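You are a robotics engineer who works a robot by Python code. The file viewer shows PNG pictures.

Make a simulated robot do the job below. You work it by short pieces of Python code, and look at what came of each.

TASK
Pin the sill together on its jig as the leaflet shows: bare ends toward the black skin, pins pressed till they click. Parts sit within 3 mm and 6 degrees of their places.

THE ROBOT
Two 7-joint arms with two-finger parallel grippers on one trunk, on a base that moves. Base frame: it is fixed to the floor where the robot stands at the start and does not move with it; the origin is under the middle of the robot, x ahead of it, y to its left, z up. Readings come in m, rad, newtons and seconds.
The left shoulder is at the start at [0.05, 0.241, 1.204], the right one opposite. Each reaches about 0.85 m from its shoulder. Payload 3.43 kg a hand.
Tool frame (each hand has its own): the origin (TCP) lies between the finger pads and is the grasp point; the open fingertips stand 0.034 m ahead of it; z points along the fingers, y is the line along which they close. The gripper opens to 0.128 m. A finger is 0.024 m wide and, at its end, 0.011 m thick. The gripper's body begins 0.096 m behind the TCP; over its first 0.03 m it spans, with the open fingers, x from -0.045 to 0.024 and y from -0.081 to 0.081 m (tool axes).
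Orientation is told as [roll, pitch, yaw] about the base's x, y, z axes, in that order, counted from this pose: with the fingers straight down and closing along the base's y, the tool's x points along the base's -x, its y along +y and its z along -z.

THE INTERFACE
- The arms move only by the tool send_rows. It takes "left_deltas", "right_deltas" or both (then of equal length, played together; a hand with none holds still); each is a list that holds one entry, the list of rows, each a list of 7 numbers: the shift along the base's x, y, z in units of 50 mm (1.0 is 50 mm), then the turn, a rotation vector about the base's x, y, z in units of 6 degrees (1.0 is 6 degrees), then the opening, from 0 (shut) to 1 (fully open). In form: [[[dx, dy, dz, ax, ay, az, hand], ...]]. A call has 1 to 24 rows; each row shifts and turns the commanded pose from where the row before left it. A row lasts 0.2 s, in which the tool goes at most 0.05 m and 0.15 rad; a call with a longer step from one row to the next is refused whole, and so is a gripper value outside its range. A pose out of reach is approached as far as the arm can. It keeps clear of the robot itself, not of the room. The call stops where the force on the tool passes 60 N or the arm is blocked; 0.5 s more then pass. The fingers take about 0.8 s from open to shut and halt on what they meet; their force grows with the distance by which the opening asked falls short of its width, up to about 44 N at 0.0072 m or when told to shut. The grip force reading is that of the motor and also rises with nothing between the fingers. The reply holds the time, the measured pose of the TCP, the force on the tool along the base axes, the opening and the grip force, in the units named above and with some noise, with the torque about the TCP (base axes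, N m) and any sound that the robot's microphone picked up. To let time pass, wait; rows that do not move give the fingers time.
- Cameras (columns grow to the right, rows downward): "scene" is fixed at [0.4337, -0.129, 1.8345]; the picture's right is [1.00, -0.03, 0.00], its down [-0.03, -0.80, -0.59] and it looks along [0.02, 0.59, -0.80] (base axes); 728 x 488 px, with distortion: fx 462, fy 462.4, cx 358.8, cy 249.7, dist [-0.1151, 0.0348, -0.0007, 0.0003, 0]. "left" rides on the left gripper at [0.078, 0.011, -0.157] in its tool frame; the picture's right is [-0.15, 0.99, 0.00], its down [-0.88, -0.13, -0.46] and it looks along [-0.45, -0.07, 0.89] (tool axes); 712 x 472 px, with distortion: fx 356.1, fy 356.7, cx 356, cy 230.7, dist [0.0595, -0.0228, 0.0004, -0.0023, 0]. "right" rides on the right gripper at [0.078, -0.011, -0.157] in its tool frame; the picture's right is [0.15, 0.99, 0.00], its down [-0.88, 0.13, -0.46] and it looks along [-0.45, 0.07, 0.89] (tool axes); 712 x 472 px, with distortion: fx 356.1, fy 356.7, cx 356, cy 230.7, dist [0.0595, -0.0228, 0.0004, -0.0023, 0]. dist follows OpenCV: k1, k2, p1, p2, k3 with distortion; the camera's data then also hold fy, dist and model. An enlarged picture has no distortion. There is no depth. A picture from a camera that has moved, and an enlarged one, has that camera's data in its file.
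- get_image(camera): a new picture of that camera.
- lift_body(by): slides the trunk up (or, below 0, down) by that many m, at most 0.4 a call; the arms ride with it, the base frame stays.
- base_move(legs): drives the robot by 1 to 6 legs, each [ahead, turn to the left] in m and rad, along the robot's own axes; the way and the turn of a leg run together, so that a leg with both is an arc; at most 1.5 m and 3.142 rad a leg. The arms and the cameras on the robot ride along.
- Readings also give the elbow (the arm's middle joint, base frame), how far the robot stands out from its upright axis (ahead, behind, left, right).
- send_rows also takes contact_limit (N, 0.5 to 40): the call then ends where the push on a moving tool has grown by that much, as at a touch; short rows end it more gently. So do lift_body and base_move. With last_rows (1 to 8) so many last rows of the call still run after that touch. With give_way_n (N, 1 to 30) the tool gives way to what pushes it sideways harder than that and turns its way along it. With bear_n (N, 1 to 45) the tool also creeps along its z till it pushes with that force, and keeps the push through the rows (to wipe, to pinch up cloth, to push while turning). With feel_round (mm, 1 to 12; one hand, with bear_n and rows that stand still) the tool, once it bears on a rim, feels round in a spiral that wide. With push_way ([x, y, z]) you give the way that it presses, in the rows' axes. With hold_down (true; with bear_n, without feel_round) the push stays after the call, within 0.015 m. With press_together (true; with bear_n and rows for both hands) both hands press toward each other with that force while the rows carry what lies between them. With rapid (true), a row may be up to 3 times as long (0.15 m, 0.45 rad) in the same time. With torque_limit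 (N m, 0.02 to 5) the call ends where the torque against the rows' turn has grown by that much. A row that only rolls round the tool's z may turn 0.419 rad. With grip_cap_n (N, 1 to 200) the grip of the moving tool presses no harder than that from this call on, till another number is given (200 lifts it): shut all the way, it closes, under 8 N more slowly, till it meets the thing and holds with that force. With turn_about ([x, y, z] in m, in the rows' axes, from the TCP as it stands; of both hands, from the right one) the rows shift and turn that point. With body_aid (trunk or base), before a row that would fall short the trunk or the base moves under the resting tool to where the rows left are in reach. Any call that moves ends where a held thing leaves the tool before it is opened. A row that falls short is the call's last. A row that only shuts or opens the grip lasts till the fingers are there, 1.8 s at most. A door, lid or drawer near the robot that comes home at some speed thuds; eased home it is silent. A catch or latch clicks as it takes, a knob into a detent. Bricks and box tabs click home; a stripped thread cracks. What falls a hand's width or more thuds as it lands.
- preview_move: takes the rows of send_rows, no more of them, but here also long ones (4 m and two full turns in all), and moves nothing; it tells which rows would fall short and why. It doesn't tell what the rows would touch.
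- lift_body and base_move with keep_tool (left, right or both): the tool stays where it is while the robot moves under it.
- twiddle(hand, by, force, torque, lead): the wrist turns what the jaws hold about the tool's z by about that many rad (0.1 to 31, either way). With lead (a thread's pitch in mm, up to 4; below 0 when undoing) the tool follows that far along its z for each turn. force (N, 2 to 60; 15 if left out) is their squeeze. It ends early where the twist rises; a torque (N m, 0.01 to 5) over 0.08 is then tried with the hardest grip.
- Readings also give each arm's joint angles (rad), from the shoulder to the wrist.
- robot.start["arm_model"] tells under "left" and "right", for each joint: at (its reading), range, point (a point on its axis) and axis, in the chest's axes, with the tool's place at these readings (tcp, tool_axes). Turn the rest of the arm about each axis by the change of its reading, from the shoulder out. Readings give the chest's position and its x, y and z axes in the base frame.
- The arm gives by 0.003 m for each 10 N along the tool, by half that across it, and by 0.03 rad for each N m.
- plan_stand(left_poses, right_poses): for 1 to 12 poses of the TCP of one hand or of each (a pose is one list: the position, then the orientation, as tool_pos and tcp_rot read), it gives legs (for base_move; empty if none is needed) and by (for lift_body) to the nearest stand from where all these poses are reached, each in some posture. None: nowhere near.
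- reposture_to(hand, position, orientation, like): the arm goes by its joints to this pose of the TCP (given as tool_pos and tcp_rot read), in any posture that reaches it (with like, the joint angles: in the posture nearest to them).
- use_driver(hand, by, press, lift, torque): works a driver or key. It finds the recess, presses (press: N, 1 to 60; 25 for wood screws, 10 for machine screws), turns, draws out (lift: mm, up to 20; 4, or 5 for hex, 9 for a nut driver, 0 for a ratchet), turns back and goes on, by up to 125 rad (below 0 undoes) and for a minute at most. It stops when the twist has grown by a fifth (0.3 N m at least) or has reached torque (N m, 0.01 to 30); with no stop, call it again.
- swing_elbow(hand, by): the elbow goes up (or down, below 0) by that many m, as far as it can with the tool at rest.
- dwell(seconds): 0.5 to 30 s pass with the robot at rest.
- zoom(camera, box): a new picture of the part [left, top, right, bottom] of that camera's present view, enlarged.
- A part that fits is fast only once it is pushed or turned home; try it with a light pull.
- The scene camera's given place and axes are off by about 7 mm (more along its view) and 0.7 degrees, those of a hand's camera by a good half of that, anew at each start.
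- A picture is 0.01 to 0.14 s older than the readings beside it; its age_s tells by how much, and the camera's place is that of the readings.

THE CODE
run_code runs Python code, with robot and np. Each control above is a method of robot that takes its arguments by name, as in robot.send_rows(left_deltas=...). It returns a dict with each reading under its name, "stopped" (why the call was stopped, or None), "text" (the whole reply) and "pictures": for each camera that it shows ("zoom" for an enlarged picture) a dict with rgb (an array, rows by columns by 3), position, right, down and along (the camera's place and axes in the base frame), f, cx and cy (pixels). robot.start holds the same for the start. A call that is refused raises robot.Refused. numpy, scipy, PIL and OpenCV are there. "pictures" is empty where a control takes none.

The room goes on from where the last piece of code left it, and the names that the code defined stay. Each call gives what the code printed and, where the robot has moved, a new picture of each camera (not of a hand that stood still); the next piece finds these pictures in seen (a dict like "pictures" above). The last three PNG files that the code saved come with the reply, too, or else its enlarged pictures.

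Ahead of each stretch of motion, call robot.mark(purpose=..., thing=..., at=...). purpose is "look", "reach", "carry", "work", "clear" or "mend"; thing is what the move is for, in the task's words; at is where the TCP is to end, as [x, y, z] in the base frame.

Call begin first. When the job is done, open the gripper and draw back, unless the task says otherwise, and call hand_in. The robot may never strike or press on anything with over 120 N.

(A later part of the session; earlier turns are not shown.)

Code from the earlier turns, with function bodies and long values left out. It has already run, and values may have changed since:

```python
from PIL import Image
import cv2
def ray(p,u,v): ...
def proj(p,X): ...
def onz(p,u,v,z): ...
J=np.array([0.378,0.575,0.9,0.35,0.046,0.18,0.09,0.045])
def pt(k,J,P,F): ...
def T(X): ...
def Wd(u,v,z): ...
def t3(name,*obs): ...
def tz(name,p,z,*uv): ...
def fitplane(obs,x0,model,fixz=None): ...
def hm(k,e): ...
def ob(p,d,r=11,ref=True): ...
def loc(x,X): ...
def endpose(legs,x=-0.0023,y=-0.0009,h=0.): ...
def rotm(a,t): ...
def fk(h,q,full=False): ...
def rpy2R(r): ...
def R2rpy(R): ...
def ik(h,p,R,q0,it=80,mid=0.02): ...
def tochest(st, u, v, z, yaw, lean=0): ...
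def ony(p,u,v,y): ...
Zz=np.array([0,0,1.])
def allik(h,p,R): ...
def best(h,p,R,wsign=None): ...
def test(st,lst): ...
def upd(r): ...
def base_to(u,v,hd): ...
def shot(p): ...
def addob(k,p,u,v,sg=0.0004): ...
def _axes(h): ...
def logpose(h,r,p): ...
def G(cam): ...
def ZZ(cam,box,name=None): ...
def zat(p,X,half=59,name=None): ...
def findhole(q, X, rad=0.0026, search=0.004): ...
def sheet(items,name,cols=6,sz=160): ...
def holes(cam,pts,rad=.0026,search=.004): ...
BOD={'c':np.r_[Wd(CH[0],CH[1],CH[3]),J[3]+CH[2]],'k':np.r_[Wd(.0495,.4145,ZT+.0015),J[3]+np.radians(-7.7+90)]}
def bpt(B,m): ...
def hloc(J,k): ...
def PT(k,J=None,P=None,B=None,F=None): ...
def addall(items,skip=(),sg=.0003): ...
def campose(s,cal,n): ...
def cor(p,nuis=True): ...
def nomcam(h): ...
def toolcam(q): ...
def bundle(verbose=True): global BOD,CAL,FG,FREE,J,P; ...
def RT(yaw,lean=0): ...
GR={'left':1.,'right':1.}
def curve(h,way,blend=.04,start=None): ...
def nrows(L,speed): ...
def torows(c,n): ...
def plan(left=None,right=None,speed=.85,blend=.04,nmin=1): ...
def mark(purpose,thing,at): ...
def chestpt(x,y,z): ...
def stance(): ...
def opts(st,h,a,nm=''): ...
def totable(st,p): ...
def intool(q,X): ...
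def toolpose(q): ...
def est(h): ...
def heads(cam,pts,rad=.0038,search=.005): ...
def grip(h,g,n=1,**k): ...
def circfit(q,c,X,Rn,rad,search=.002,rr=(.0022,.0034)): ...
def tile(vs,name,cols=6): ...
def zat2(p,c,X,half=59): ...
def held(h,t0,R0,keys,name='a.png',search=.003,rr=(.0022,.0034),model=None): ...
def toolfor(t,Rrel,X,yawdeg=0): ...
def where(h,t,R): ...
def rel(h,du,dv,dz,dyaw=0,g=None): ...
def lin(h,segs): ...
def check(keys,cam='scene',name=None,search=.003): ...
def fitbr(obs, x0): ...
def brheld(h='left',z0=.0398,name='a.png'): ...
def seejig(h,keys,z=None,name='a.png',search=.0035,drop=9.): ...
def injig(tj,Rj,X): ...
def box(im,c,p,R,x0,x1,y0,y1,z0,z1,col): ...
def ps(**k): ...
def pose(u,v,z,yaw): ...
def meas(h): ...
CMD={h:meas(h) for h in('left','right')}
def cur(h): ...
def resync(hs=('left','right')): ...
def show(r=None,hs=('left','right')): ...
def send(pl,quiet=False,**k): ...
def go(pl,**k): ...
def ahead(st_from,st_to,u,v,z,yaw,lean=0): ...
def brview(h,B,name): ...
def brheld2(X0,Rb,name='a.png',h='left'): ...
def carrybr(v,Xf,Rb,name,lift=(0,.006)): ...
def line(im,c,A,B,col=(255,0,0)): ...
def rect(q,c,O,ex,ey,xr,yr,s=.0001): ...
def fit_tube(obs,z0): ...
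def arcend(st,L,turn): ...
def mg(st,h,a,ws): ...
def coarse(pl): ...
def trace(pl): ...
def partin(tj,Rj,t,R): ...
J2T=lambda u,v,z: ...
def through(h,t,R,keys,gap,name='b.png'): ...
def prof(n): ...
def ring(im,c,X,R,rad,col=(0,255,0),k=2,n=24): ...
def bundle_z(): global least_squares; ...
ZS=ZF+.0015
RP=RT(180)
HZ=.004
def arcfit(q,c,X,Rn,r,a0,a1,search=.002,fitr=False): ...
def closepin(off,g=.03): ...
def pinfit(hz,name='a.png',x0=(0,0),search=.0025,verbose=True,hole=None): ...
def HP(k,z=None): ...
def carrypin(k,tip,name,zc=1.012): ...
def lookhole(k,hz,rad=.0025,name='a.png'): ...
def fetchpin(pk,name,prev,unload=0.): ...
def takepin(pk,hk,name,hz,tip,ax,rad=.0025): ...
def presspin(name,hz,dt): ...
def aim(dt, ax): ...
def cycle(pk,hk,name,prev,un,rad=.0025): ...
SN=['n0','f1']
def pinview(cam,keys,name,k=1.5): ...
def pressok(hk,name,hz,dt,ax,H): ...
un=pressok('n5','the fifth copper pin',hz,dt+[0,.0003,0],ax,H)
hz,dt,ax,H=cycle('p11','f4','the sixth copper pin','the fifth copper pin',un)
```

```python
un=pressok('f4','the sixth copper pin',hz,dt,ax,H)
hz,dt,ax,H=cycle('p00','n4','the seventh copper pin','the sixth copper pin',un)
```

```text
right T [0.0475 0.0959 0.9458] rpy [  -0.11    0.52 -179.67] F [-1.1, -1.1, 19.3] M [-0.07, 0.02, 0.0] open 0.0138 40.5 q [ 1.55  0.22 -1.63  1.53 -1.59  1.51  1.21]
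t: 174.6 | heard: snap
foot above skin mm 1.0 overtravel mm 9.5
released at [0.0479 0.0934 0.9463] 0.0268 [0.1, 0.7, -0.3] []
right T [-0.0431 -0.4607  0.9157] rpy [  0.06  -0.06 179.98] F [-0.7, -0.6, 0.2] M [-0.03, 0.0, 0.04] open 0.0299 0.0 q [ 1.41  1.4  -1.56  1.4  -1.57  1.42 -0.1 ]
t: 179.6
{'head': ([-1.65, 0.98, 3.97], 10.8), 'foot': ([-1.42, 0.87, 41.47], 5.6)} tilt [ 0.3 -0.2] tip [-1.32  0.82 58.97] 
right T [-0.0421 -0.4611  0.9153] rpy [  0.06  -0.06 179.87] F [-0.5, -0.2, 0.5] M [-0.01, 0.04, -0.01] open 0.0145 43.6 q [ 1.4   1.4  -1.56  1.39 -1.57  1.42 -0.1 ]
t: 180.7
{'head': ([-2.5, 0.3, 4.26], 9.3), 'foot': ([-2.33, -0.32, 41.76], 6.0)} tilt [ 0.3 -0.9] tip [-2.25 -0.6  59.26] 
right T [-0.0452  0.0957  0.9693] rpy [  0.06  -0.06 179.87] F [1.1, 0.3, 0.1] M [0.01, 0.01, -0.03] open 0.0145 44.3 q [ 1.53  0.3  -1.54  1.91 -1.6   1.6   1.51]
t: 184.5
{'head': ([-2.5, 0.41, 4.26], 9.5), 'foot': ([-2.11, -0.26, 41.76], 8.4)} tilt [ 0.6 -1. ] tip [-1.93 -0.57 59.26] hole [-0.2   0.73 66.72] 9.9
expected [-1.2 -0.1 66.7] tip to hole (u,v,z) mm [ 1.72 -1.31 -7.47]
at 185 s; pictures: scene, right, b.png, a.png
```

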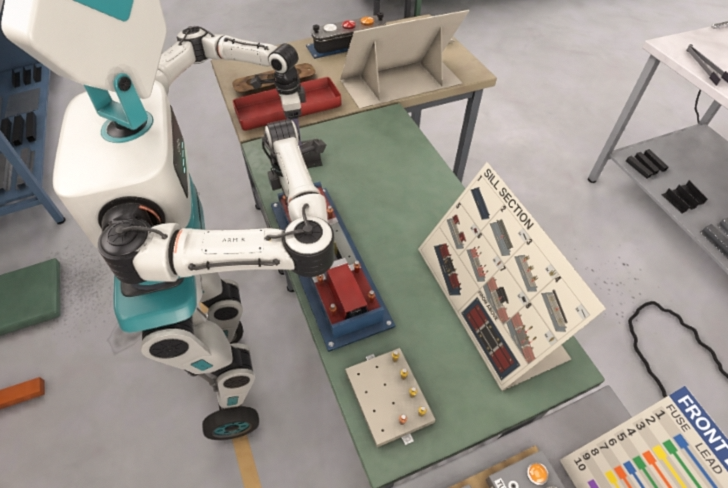

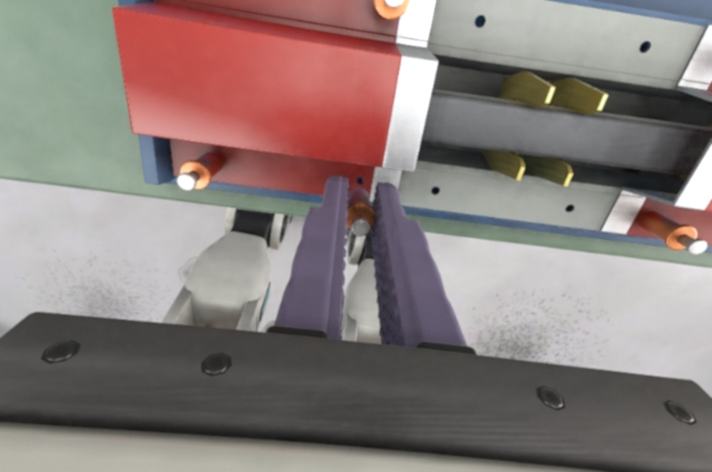

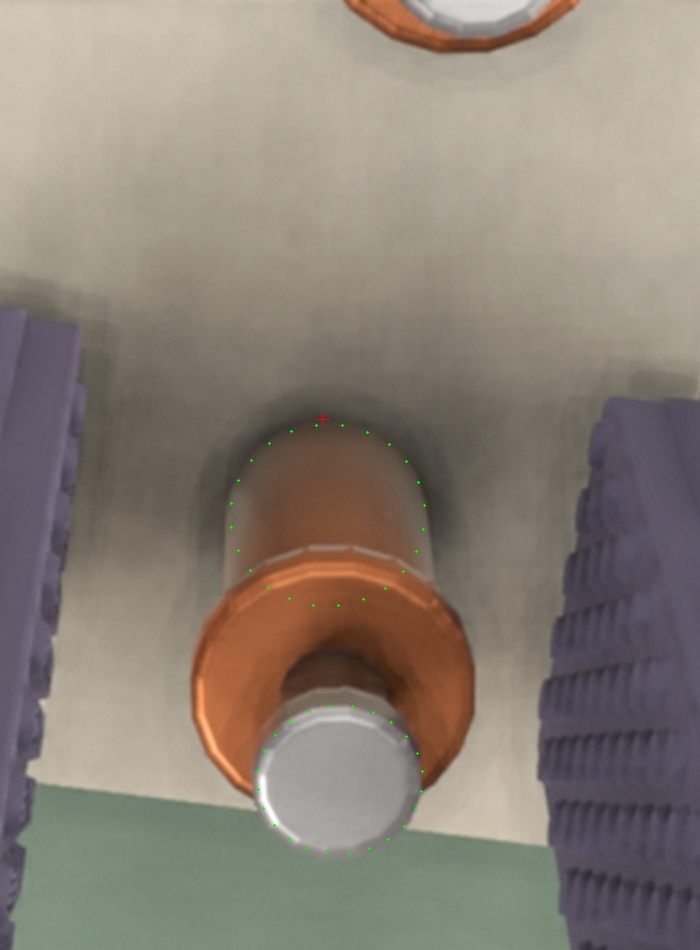

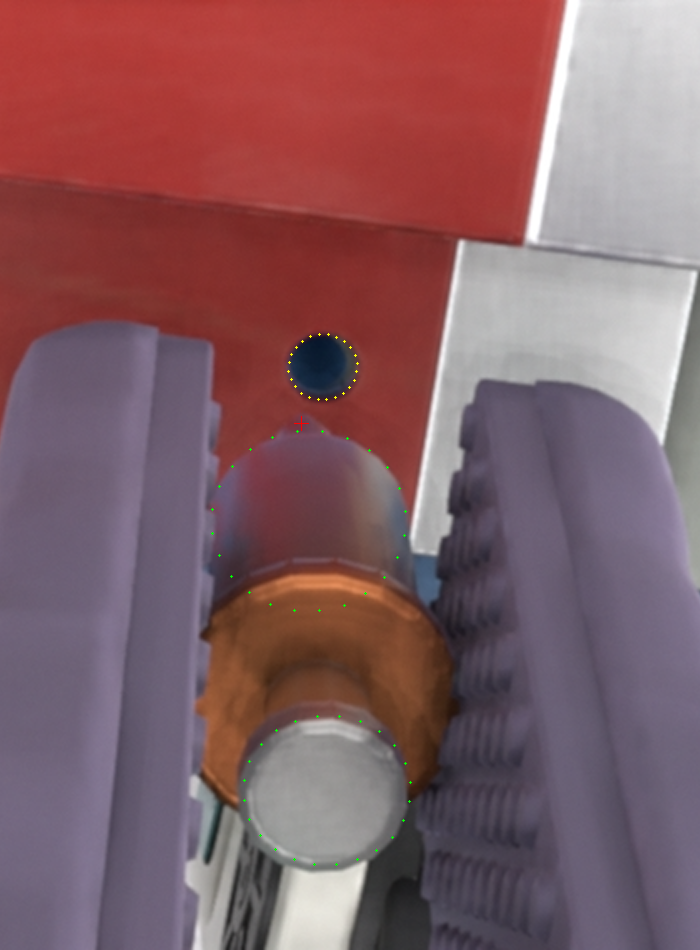

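```python
def takepin(pk,hk,name,hz,tip,ax,rad=.0025):
    c=tip-ax*.04;assert np.hypot(*c[:2])<.004 and np.hypot(*ax[:2])<.06,(c,ax)
    r=closepin([c[0]*.7,c[1]*.8]);assert .0125<r['right_opening']<.017
    hz=(2*hz+intool(G('right'),PT(pk))[2]+meas('right')[0][2]-PT(pk)[2])/4
    tip,ax,_=pinfit(hz,None,search=.0035)
    tip=np.array([tip[0]*.7,0,tip[2]])
    r=carrypin(hk,tip,name);assert not r['stopped'] and r['right_opening']>.0125
    dt,ax,H=lookhole(hk,hz,rad)
    return hz,dt,ax,H
un=pressok('n4','the seventh copper pin',hz,dt+[-.0003,.0002,0],ax,H)
hz,dt,ax,H=cycle('p10','f5','the eighth copper pin','the seventh copper pin',un)
```

```text
right T [-0.0441  0.0937  0.9442] rpy [  0.11   0.11 179.93] F [-1.6, -2.7, 21.3] M [-0.16, 0.07, -0.01] open 0.0145 44.6 q [ 1.49  0.3  -1.58  1.9  -1.66  1.56  1.5 ]
t: 186.7 | heard: snap
foot above skin mm -0.2 overtravel mm 9.0
released at [-0.0453  0.0941  0.945 ] 0.0273 [-1.2, -0.4, 0.6] []
right T [ 0.0011 -0.4623  0.9135] rpy [  0.    -0.17 179.64] F [0.0, -0.2, 0.6] M [-0.01, 0.03, -0.02] open 0.0303 0.2 q [ 1.32  1.25 -1.42  1.2  -1.61  1.46 -0.14]
t: 191.6
{'head': ([-2.82, -1.31, 2.25], 12.1), 'foot': ([-2.15, -1.54, 39.75], 8.1)} tilt [ 1.  -0.3] tip [-1.84 -1.64 57.25] 
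right T [ 0.0007 -0.4606  0.9158] rpy [  0.    -0.17 179.75] F [0.3, 0.2, -0.4] M [0.0, 0.0, -0.01] open 0.0144 43.2 q [ 1.32  1.25 -1.42  1.21 -1.61  1.46 -0.13]
t: 192.5
{'head': ([-1.48, -0.25, 3.78], 11.9), 'foot': ([-0.87, 0.53, 41.28], 8.5)} tilt [0.9 1.2] tip [-0.58  0.9  58.77] 
right T [0.0485 0.1857 0.9673] rpy [  0.11  -0.17 179.75] F [-0.2, 0.0, -0.6] M [-0.03, 0.01, 0.0] open 0.0144 43.0 q [ 1.51 -0.06 -1.48  1.27 -1.65  1.64  1.24]
t: 196.7
{'head': ([-1.66, -0.04, 3.78], 15.3), 'foot': ([-0.76, 0.52, 41.28], 8.1)} tilt [1.4 0.9] tip [-0.35  0.79 58.77] hole [-1.37  0.21 64.98] 10.6
expected [-2.   0.1 65. ] tip to hole (u,v,z) mm [-1.04  0.56 -6.21]
at 197 s; pictures: scene, right, b.png, a.png
```

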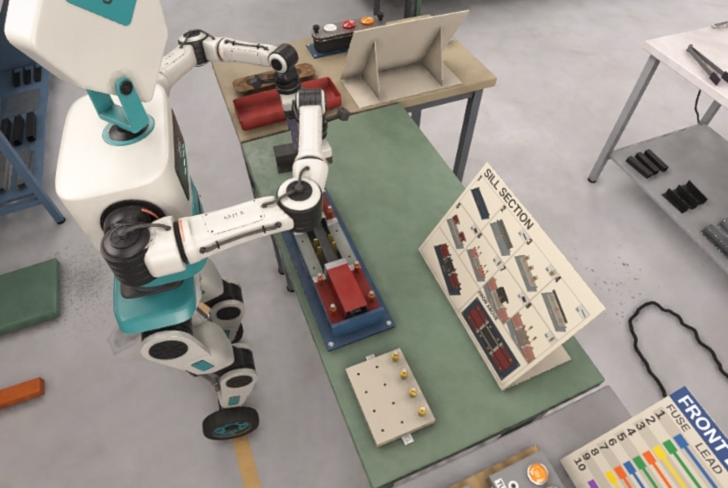

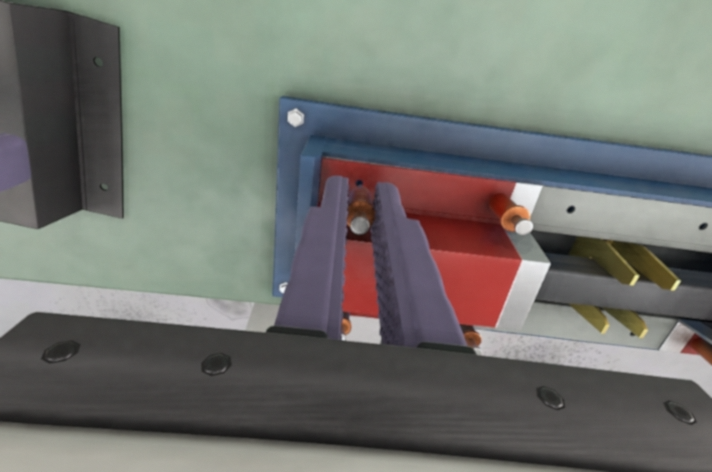

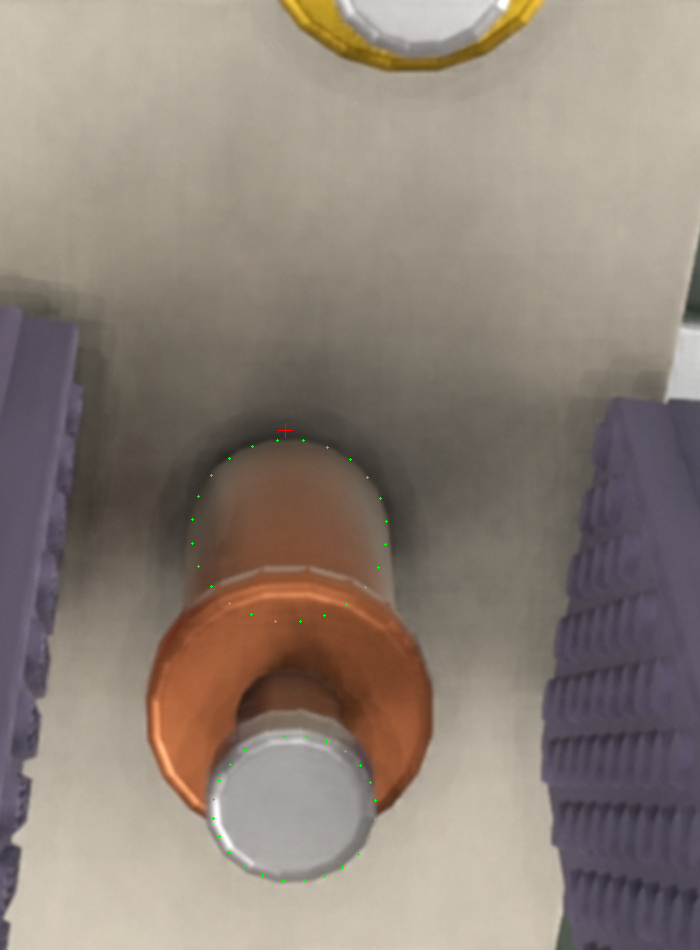

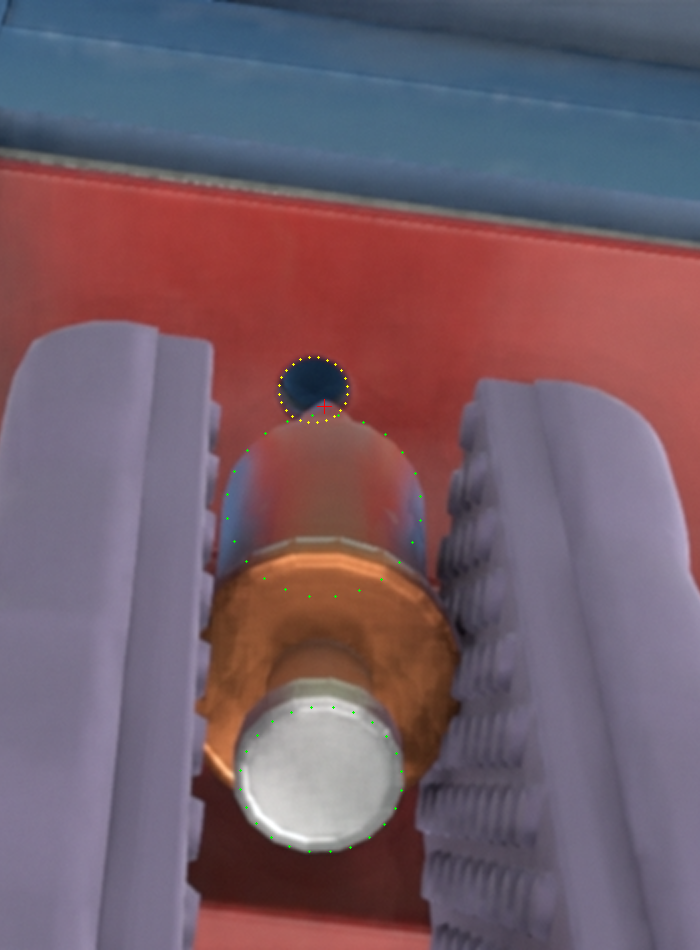

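```python
un=pressok('f5','the eighth copper pin',hz,dt,ax,H)
tp,tR=toolpose(G('left'));kb=BOD['k']
tK,RK=held('left',tR.T@(kb[:3]-tp),tR.T@rotm(Zz,kb[3]),['n2','f2','n3','f3'],rr=(.0027,.0034),search=.004)
print(T(tp+tR@tK),np.degrees(R2rpy(RK.T)))
q=ZZ('left',[235,30,465,285],'c.png')
print([np.round(RK.T@(onz({**toolcam(q)},u,v,tK[2])-tK),4) for u,v in[(0,0)]])
```

```text
right T [0.0482 0.1867 0.9444] rpy [  0.11   0.17 179.75] F [1.7, -2.5, 17.8] M [-0.09, -0.02, -0.02] open 0.0144 42.5 q [ 1.47 -0.06 -1.52  1.28 -1.68  1.6   1.25]
t: 199.0 | heard: snap
foot above skin mm 0.5 overtravel mm 8.9
in tool [-0.0003  0.0003  0.1062] turn deg [ 0.33 -0.43 -0.02] res [-0.  -0.1  0.1 -0.  -0.  -0.  -0.1  0.1]
[0.0487 0.4169 0.852 ] [  0.3527   0.0511 -89.9249]
[array([-0.1142,  0.1019, -0.0006])]
at 199 s; pictures: scene, right, a.png, c.png
```

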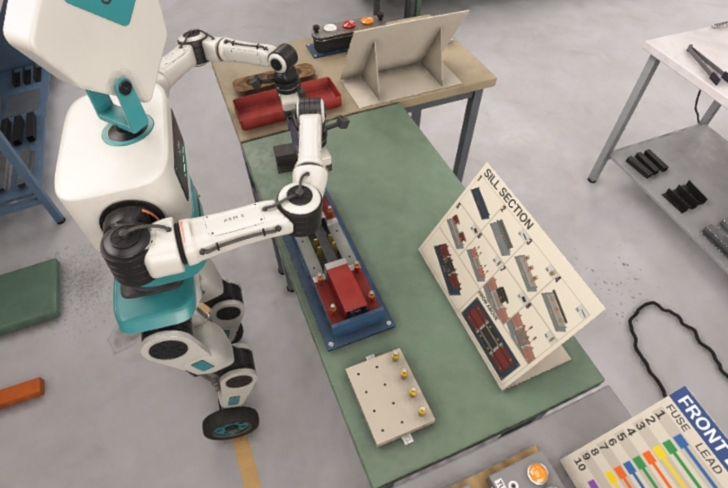

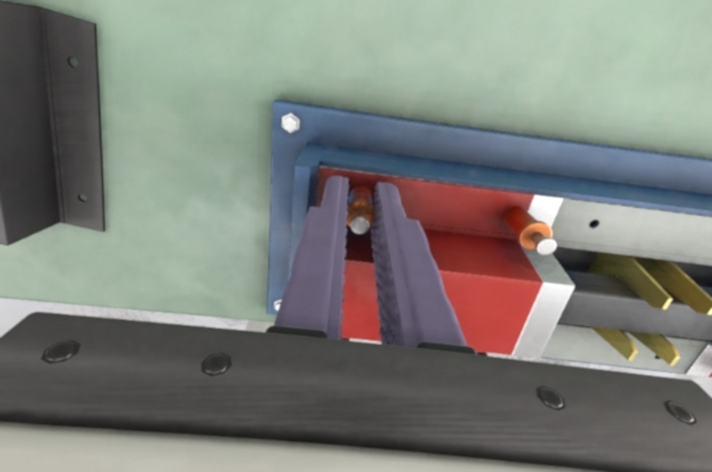

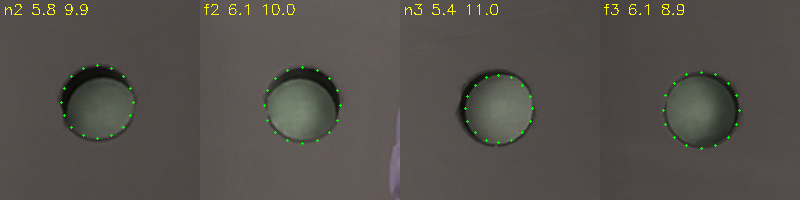

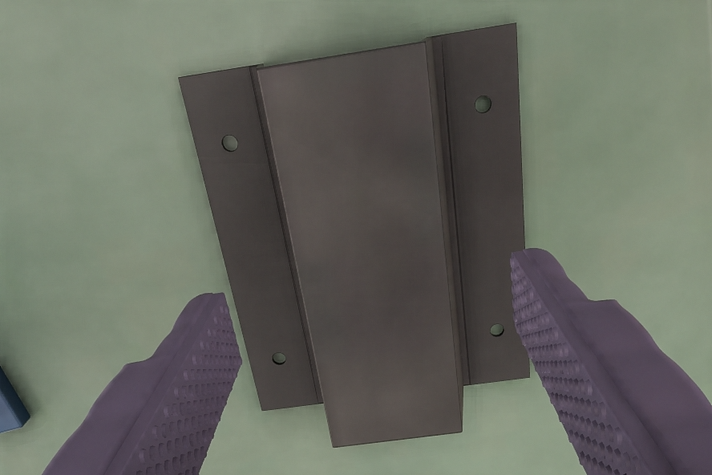

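```python
def onplane(c,u,v,t,R):
    o,d=ray(c,u,v);return R.T@(o+d*((t-o)@R[:,2])/(d@R[:,2])-t)
print(np.array([onplane(toolcam(q),u,v,tK,RK) for u,v in[(179,77),(516,23),(262,410),(529,377)]]))
p,R=cur('right');mark('clear','the eighth copper pin',p+[0,0,.05]);un=.0087
r=upd(robot.send_rows(right_deltas=[[[0,0,un/.05/2,0,0,0,GR['right']]]*2+[[0,0,0,0,0,0,.21]]]));GR['right']=.21
CMD['right']=(.5*(p+[0,0,un]+meas('right')[0]),R);p,R=cur('right');show(hs=['right']);assert r['right_opening']>.02
gp=PT('p23')+[0,0,HZ];pl_,Rl_=cur('left');gl=pl_+Rl_@(tK-[0,0,.046])
mark('reach','the black skin (left hand), and the first brass pin (right hand)',gl)
cr=curve('right',[(np.r_[p[:2],1.0],None,.21),(np.r_[gp[:2],.985],RP,.24),(gp,None,None)],.022);nr=nrows(cr[1][-1],.9)
cl=curve('left',[(gl,None,None)]);nl=6
pl=dict(right_deltas=[torows(cr,nr)],left_deltas=[[[0,0,0,0,0,0,GR['left']]]*(nr-nl)+torows(cl,nl)])
r=go(pl)
tK,RK=held('left',np.array([0,0,.046]),RK,['n2','f2','n3','f3'],rr=(.0028,.0032))
ZZ('scene',[255,165,405,345],'c.png');
```

```text
[[-0.0599  0.0697 -0.    ]
 [ 0.0602  0.0696  0.    ]
 [-0.0597 -0.0692  0.    ]
 [ 0.0598 -0.0696 -0.    ]]
right T [0.0465 0.1854 0.9452] rpy [   0.11    0.17 -179.79] F [0.2, -0.3, 0.4] M [0.01, -0.02, -0.01] open 0.0271 0.0 q [ 1.48 -0.06 -1.52  1.29 -1.68  1.6   1.25]
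t: 200.1
right T [ 0.0442 -0.3286  0.9146] rpy [  0.23  -0.06 179.87] F [0.3, 0.3, -0.3] M [-0.01, -0.02, 0.0] open 0.0305 0.0 q [ 1.33  1.11 -1.41  1.46 -1.67  1.51  0.26]
left T [0.0506 0.4164 0.8972] rpy [ 0.11 -0.29 -7.9 ] F [-0.6, -0.2, 0.2] M [0.05, -0.03, -0.02] open 0.0836 0.1 q [ 1.14  1.1  -1.27  1.89  1.36 -1.54  0.72]
t: 203.9
in tool [ 0.0002 -0.0005  0.0445] turn deg [-0.27  0.5  -0.05] res [ 0.6  0.2 -0.4  0.1 -0.2 -0.3  0.   0.1]
at 204 s; pictures: scene, right, left, a.png, c.png
```

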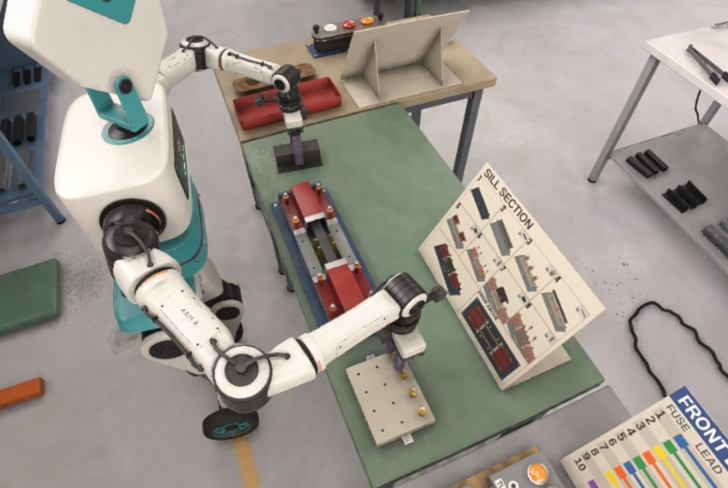

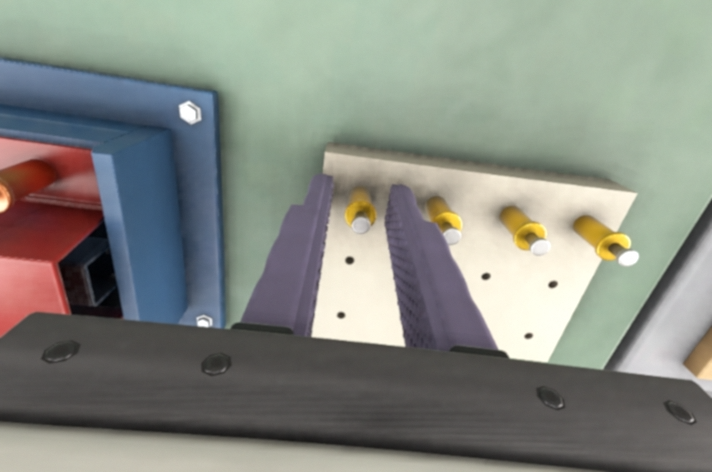

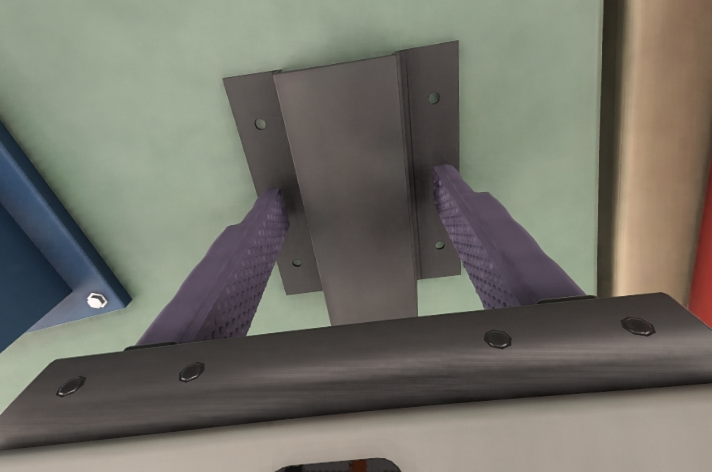

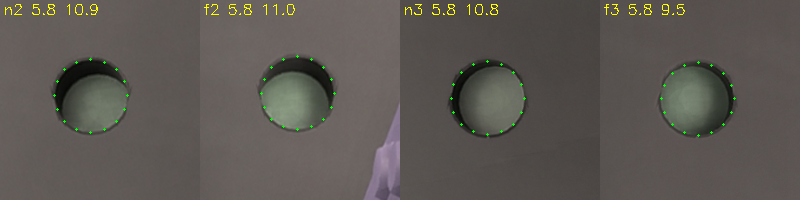

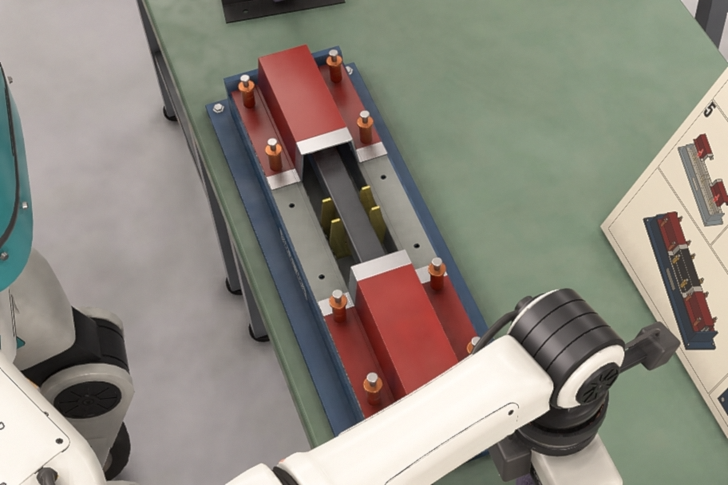

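```python
grip('left',.37)
tK,RK=held('left',tK*[1,0,1],RK,['n3','f3'],rr=(.0028,.0032))
sg=ZZ('scene',[290,210,375,285]);c=cor(sg)
im=rect(sg,c,Wd(0,0,ZS),Wd(1,0,0)-Wd(0,0,0),-(Wd(0,1,0)-Wd(0,0,0)),(-.07,.07),(-.085,.085),.000125).copy()
for v in(-.0695,.0695): im[int(round((.085-v)/.000125)),::8]=(0,255,0)
Image.fromarray(im).save('c.png')
check(['n2','f2','n3','f3']);
```

```text
left T [0.0506 0.4164 0.8973] rpy [ 0.23 -0.29 -7.9 ] F [-0.7, 0.4, 0.6] M [0.2, 0.08, 0.01] open 0.0583 43.8 q [ 1.14  1.1  -1.27  1.89  1.36 -1.54  0.72]
t: 204.7
in tool [ 0.0002 -0.0001  0.0446] turn deg [-0.   -0.04 -0.  ] res [-0.  0.  0. -0.]
n2 off mm [0.3 2. ] 5.5 13.5
f2 off mm [0.2 1.8] 5.5 13.5
n3 off mm [0.3 2. ] 5.5 12.4
f3 off mm [0.6 1.9] 5.6 13.0
at 205 s; pictures: scene, left, a.png, c.png
```

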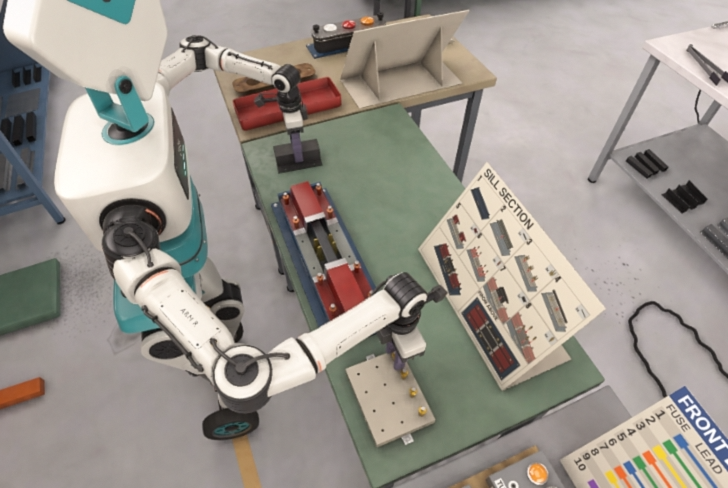

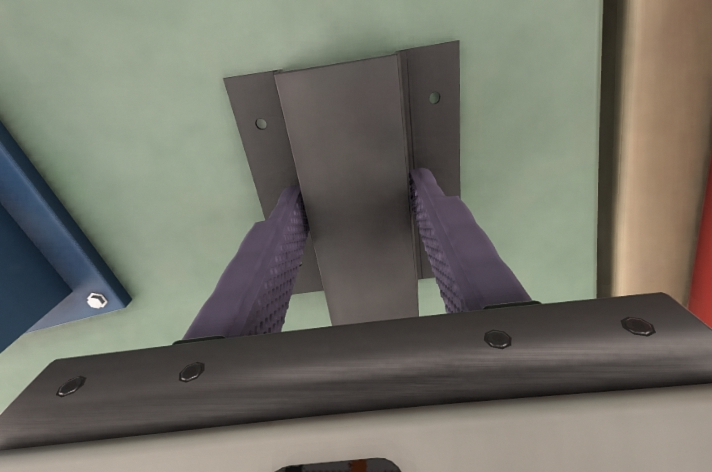

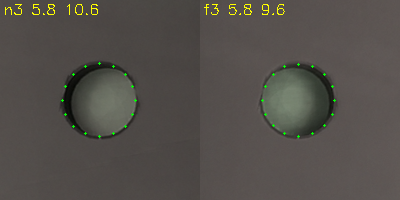

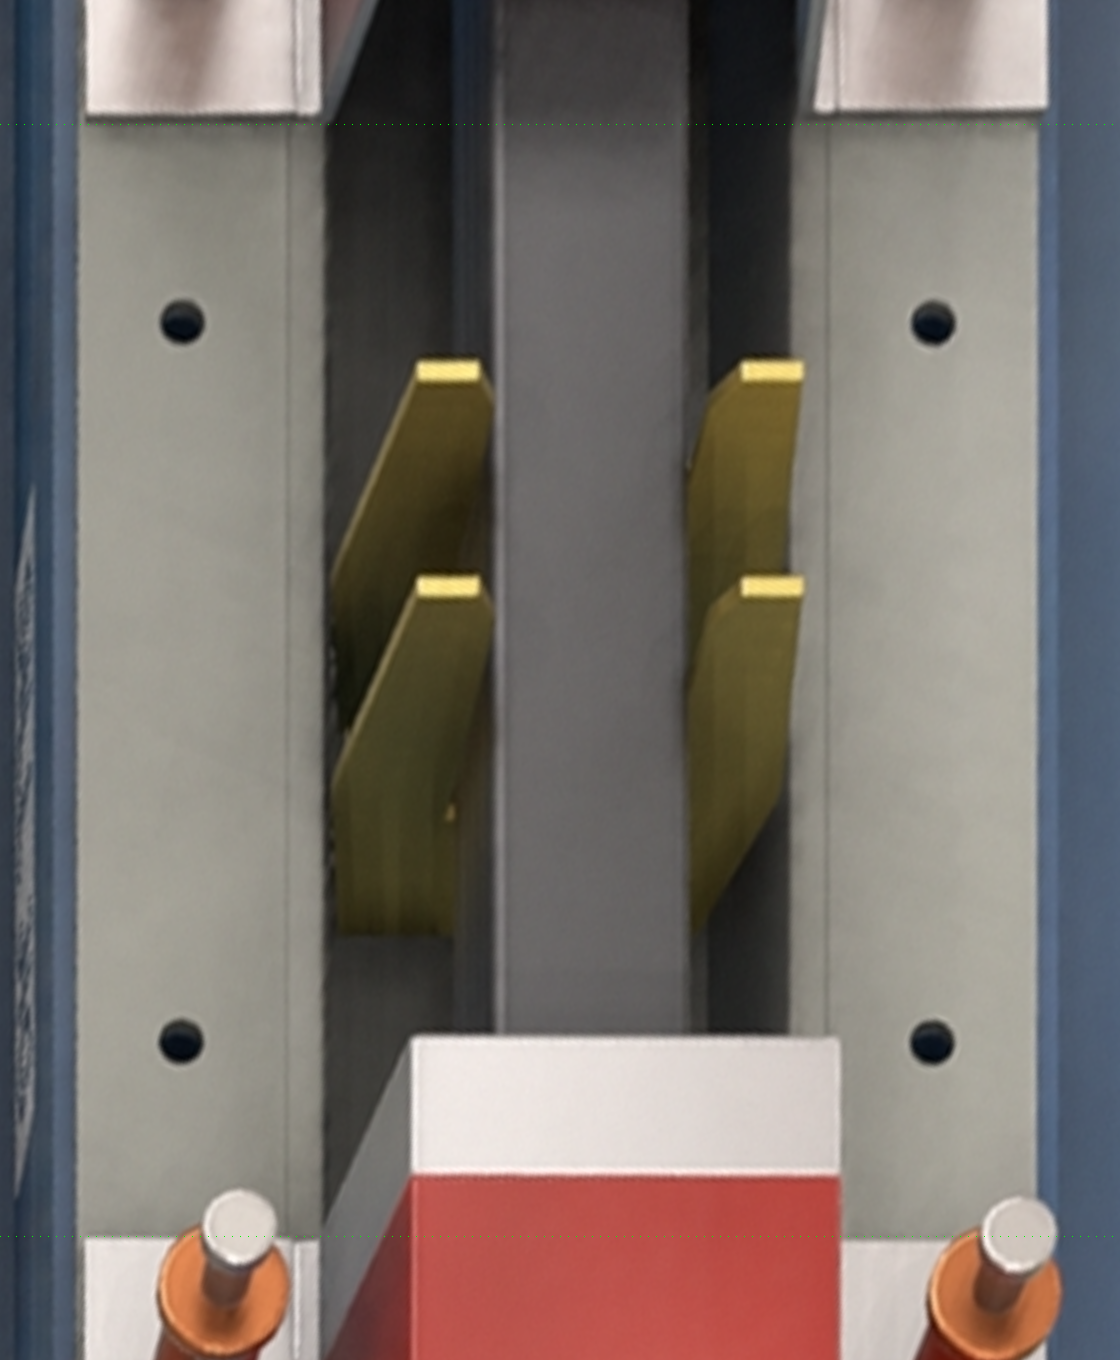

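```python
RKs=RK.copy()
hp,hR=toolfor(tK,RK,Wd(0,.0005,ZS+.0175),0);print(T(hp),np.degrees(R2rpy(rotm(Zz,-J[3])@hR)))
p,R=cur('left');mark('carry','the black skin',hp-[0,0,.0175])
r=go(plan(left=[(np.r_[p[:2],1.015],None,None),(np.r_[hp[:2],1.015],hR,None),(hp,None,None)],blend=.022,speed=.8))
tK,RK=held('left',tK,RK,['n3','f3'],rr=(.0028,.0032));where('left',tK,RK)
q=ZZ('left',[195,0,485,140],'b.png')
sg=ZZ('scene',[285,195,385,300],'c.png')
```

```text
[0.     0.0006 0.9648] [  0.0791  -0.4122 -89.982 ]
left T [-0.0005  0.0004  0.9644] rpy [  0.17  -0.63 -90.06] F [0.8, -0.2, -4.1] M [0.0, 0.02, 0.01] open 0.0583 44.1 q [ 1.51 -0.09 -1.51  1.36  1.5  -1.61 -0.03]
t: 208.8
in tool [ 0.0001 -0.0001  0.0449] turn deg [-0.01 -0.19 -0.01] res [-0.  0.  0.  0.]
read [-0.0002  0.0003  0.9198] [-0.27 -0.04 -0.01]
cam [-0.0022 -0.0005  0.9198] [-0.4  -0.03 -0.09]
at 209 s; pictures: scene, left, a.png, b.png, c.png
```

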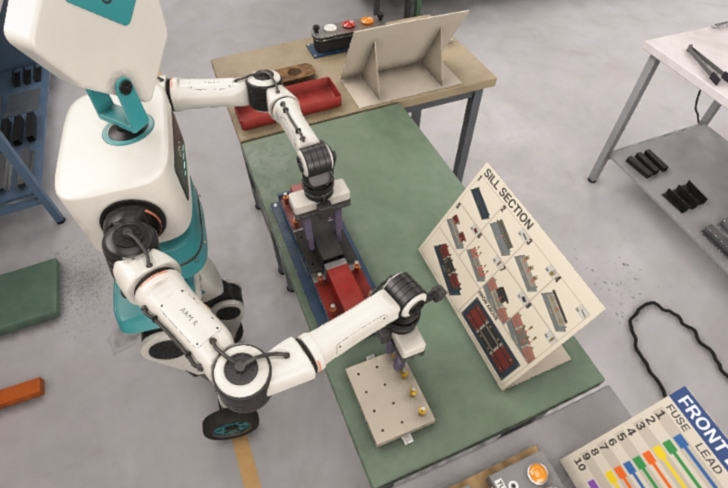

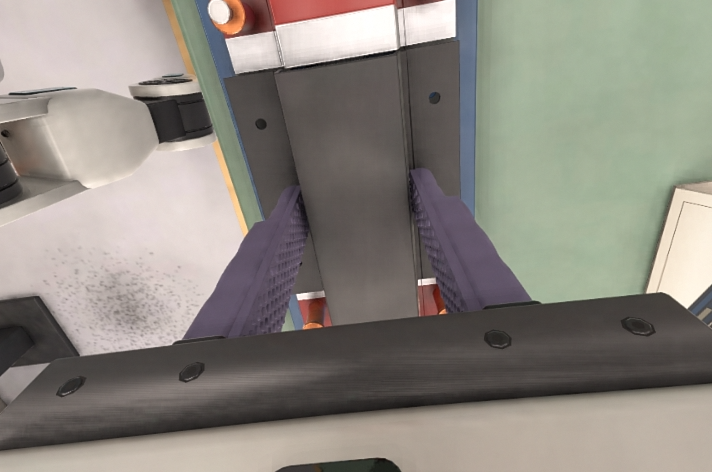

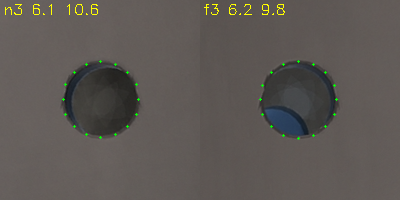

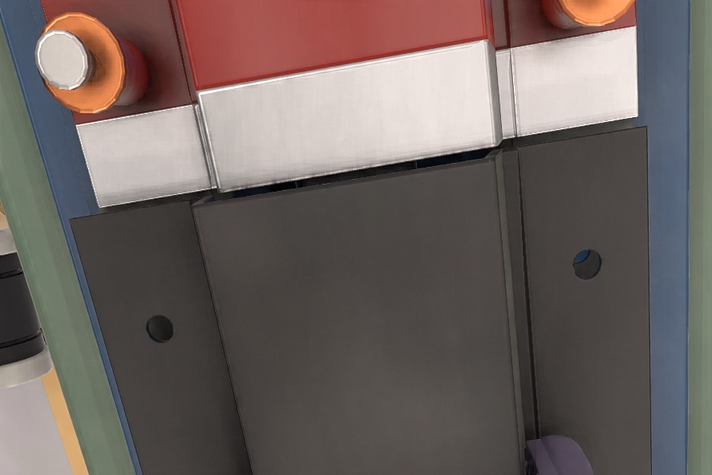

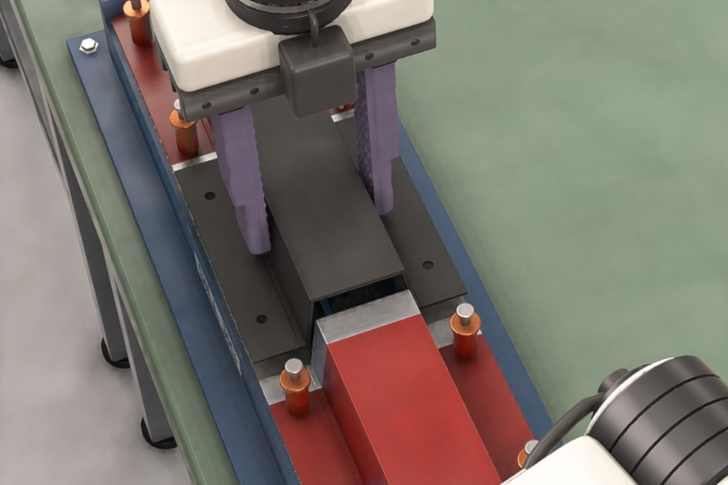

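```python
def gapview(q,d):
    c=toolcam(q);pm,Rm=meas('left');Rj_=Rm.T@rotm(Zz,J[3])
    a=rect(q,c,tK,Rj_[:,0],-Rj_[:,1],(-.066,.066),(-.078,-.062),.0001).copy()
    b=rect(q,c,tK-Rj_[:,2]*d,Rj_[:,0],-Rj_[:,1],(-.066,.066),(-.078,-.062),.0001).copy()
    for im in(a,b):
        im[:]=(255*(im/255.)**.7).astype(np.uint8)
        im[int(round((.078-.0696)/.0001)),::10]=(0,255,0)
        for u in(-.06,.06): im[::6,int(round((u+.066)/.0001))]=(0,255,0)
    Image.fromarray(np.vstack([a,b])).save('b.png');return Rj_
q=ZZ('left',[205,0,475,110])
d=.9198-ZS;Rj_=gapview(q,d)
q2=ZZ('left',[195,0,485,140])
print('red',[onplane(toolcam(q2),u,v,tK-Rj_[:,2]*d,Rj_) for u,v in[(100,207),(638,117)]])
print('black',[onplane(toolcam(q2),u,v,tK,Rj_) for u,v in[(70,218),(647,126)]])
Image.open('b.png').save('a.png')
```

```text
red [array([-0.0579,  0.0705,  0.    ]), array([ 0.0625,  0.071 , -0.    ])]
black [array([-0.0594,  0.0699, -0.    ]), array([0.0601, 0.0695, 0.    ])]
at 209 s; pictures: b.png, a.png
```

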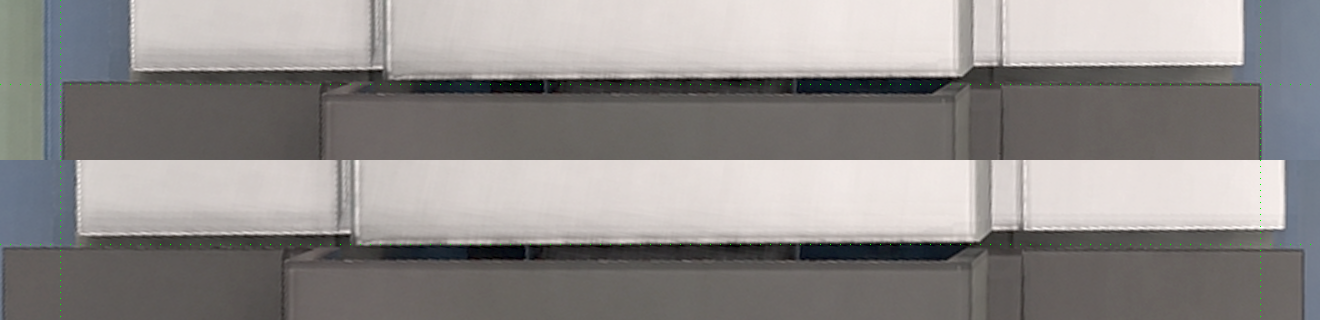

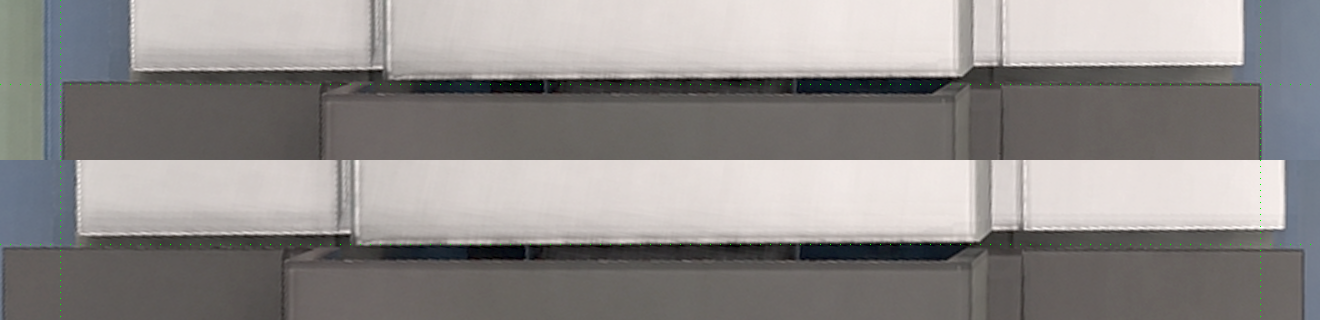

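```python
r=send(lin('left',[(.0008,.0001,-.003,[.25,0,.08],2,None),(0,0,-.0115,0,4,None)]),contact_limit=4)
tK,RK=held('left',tK,RK,['n3','f3'],rr=(.0028,.0032));where('left',tK,RK)
d=(meas('left')[0]+meas('left')[1]@tK)[2]-ZS;print(d)
GAUGE='brass';q=ZZ('left',[205,0,475,110]);gapview(q,d);Image.open('b.png').save('c.png')
through('left',tK,RK,['n3','f3'],d+.0015)
```

```text
left T [0.0008 0.0006 0.9492] rpy [  0.06  -0.63 -90.06] F [-0.4, -0.6, -4.2] M [-0.01, 0.02, 0.03] open 0.0583 44.0 q [ 1.49 -0.09 -1.53  1.35  1.48 -1.59 -0.04]
t: 210.3
in tool [ 0.0001 -0.0001  0.0449] turn deg [ 0.   -0.04 -0.02] res [-0. -0.  0.  0.]
read [0.0007 0.0004 0.9049] [-0.2  -0.02  0.04]
cam [-0.0005  0.0004  0.9043] [-0.42  0.02  0.05]
0.0016103909344518108
at 210 s; pictures: scene, left, a.png, c.png, b.png
```

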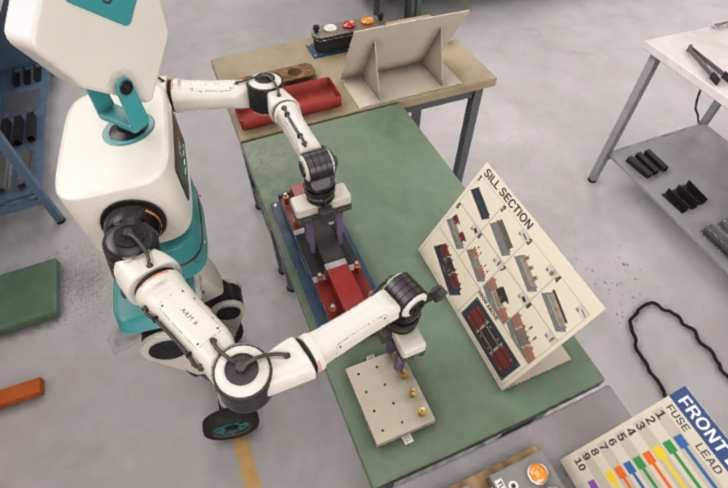

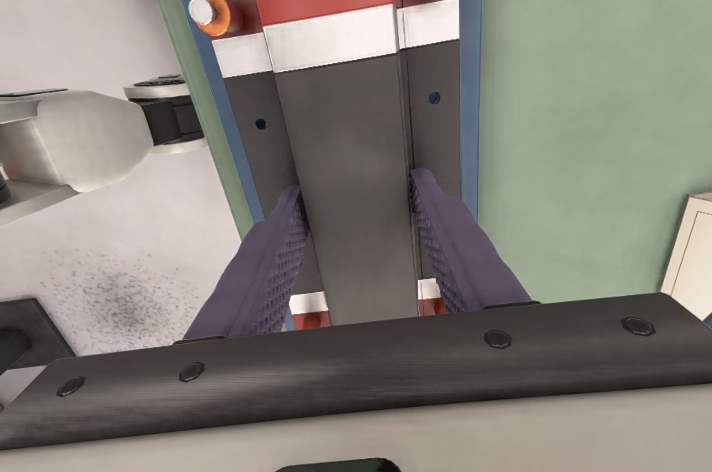

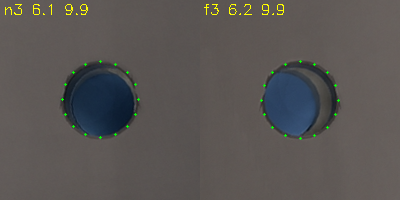

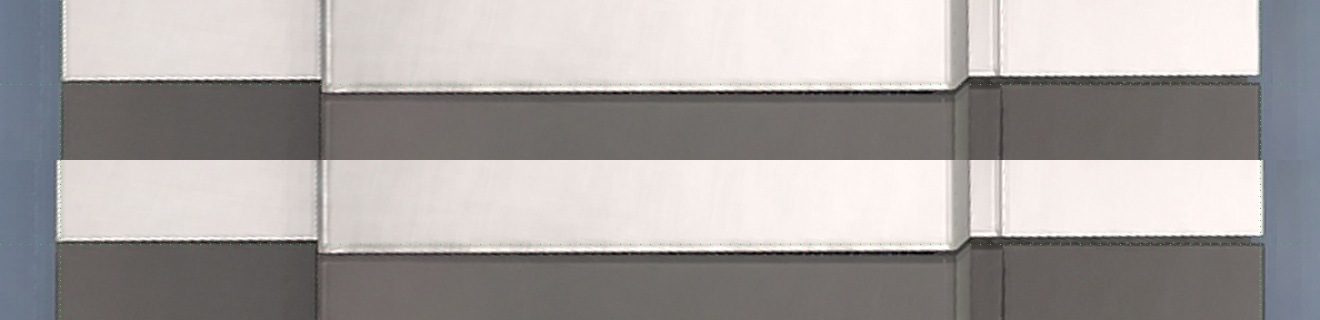

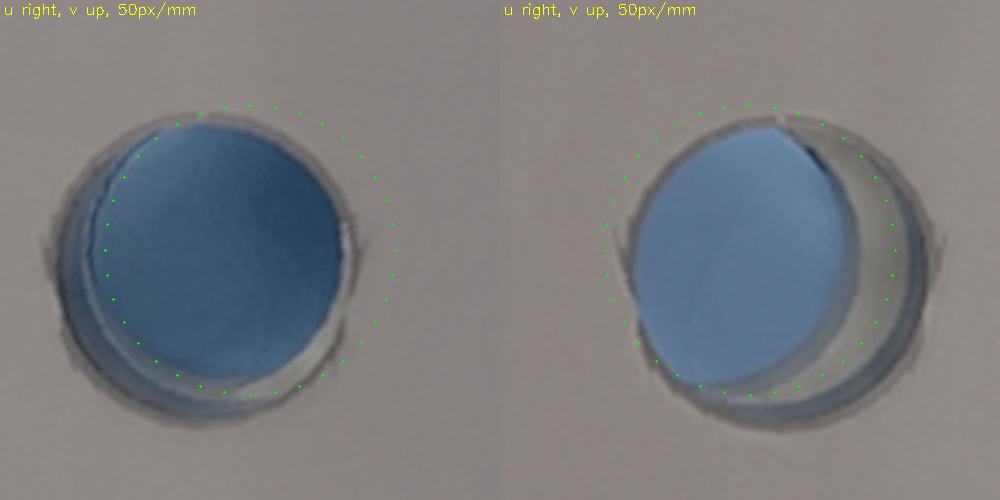

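```python
r=send(lin('left',[(-.0003,0,-.0003,0,1,None),(0,0,-.0032,0,3,None)]),contact_limit=4)
tK,RK=held('left',tK,RK,['n3','f3'],rr=(.0028,.0032));where('left',tK,RK)
q=ZZ('left',[205,0,475,110]);gapview(q,0);Image.open('b.png').save('c.png')
through('left',tK,RK,['n3','f3'],.0015)
```

```text
STOPPED: stopped in row 4 (left hand): the force on the tool changed by as much as was asked; the commanded pose now lies on the row's line, as far along as the tool got
left T [ 0.0021 -0.0003  0.9488] rpy [  0.06  -0.29 -90.12] F [-0.1, -0.6, -2.7] M [0.1, 0.0, -0.02] open 0.0583 43.9 q [ 1.49 -0.09 -1.53  1.34  1.48 -1.6  -0.04]
t: 211.8
in tool [ 0.0003 -0.0003  0.0446] turn deg [-0.01  0.21  0.16] res [ 0.  0. -0. -0.]
read [ 0.0019 -0.0002  0.9042] [ 0.11  0.   -0.26]
cam [0.0009 0.0014 0.9037] [ 0.16  0.05 -0.14]
at 212 s; pictures: scene, a.png, c.png, b.png
```

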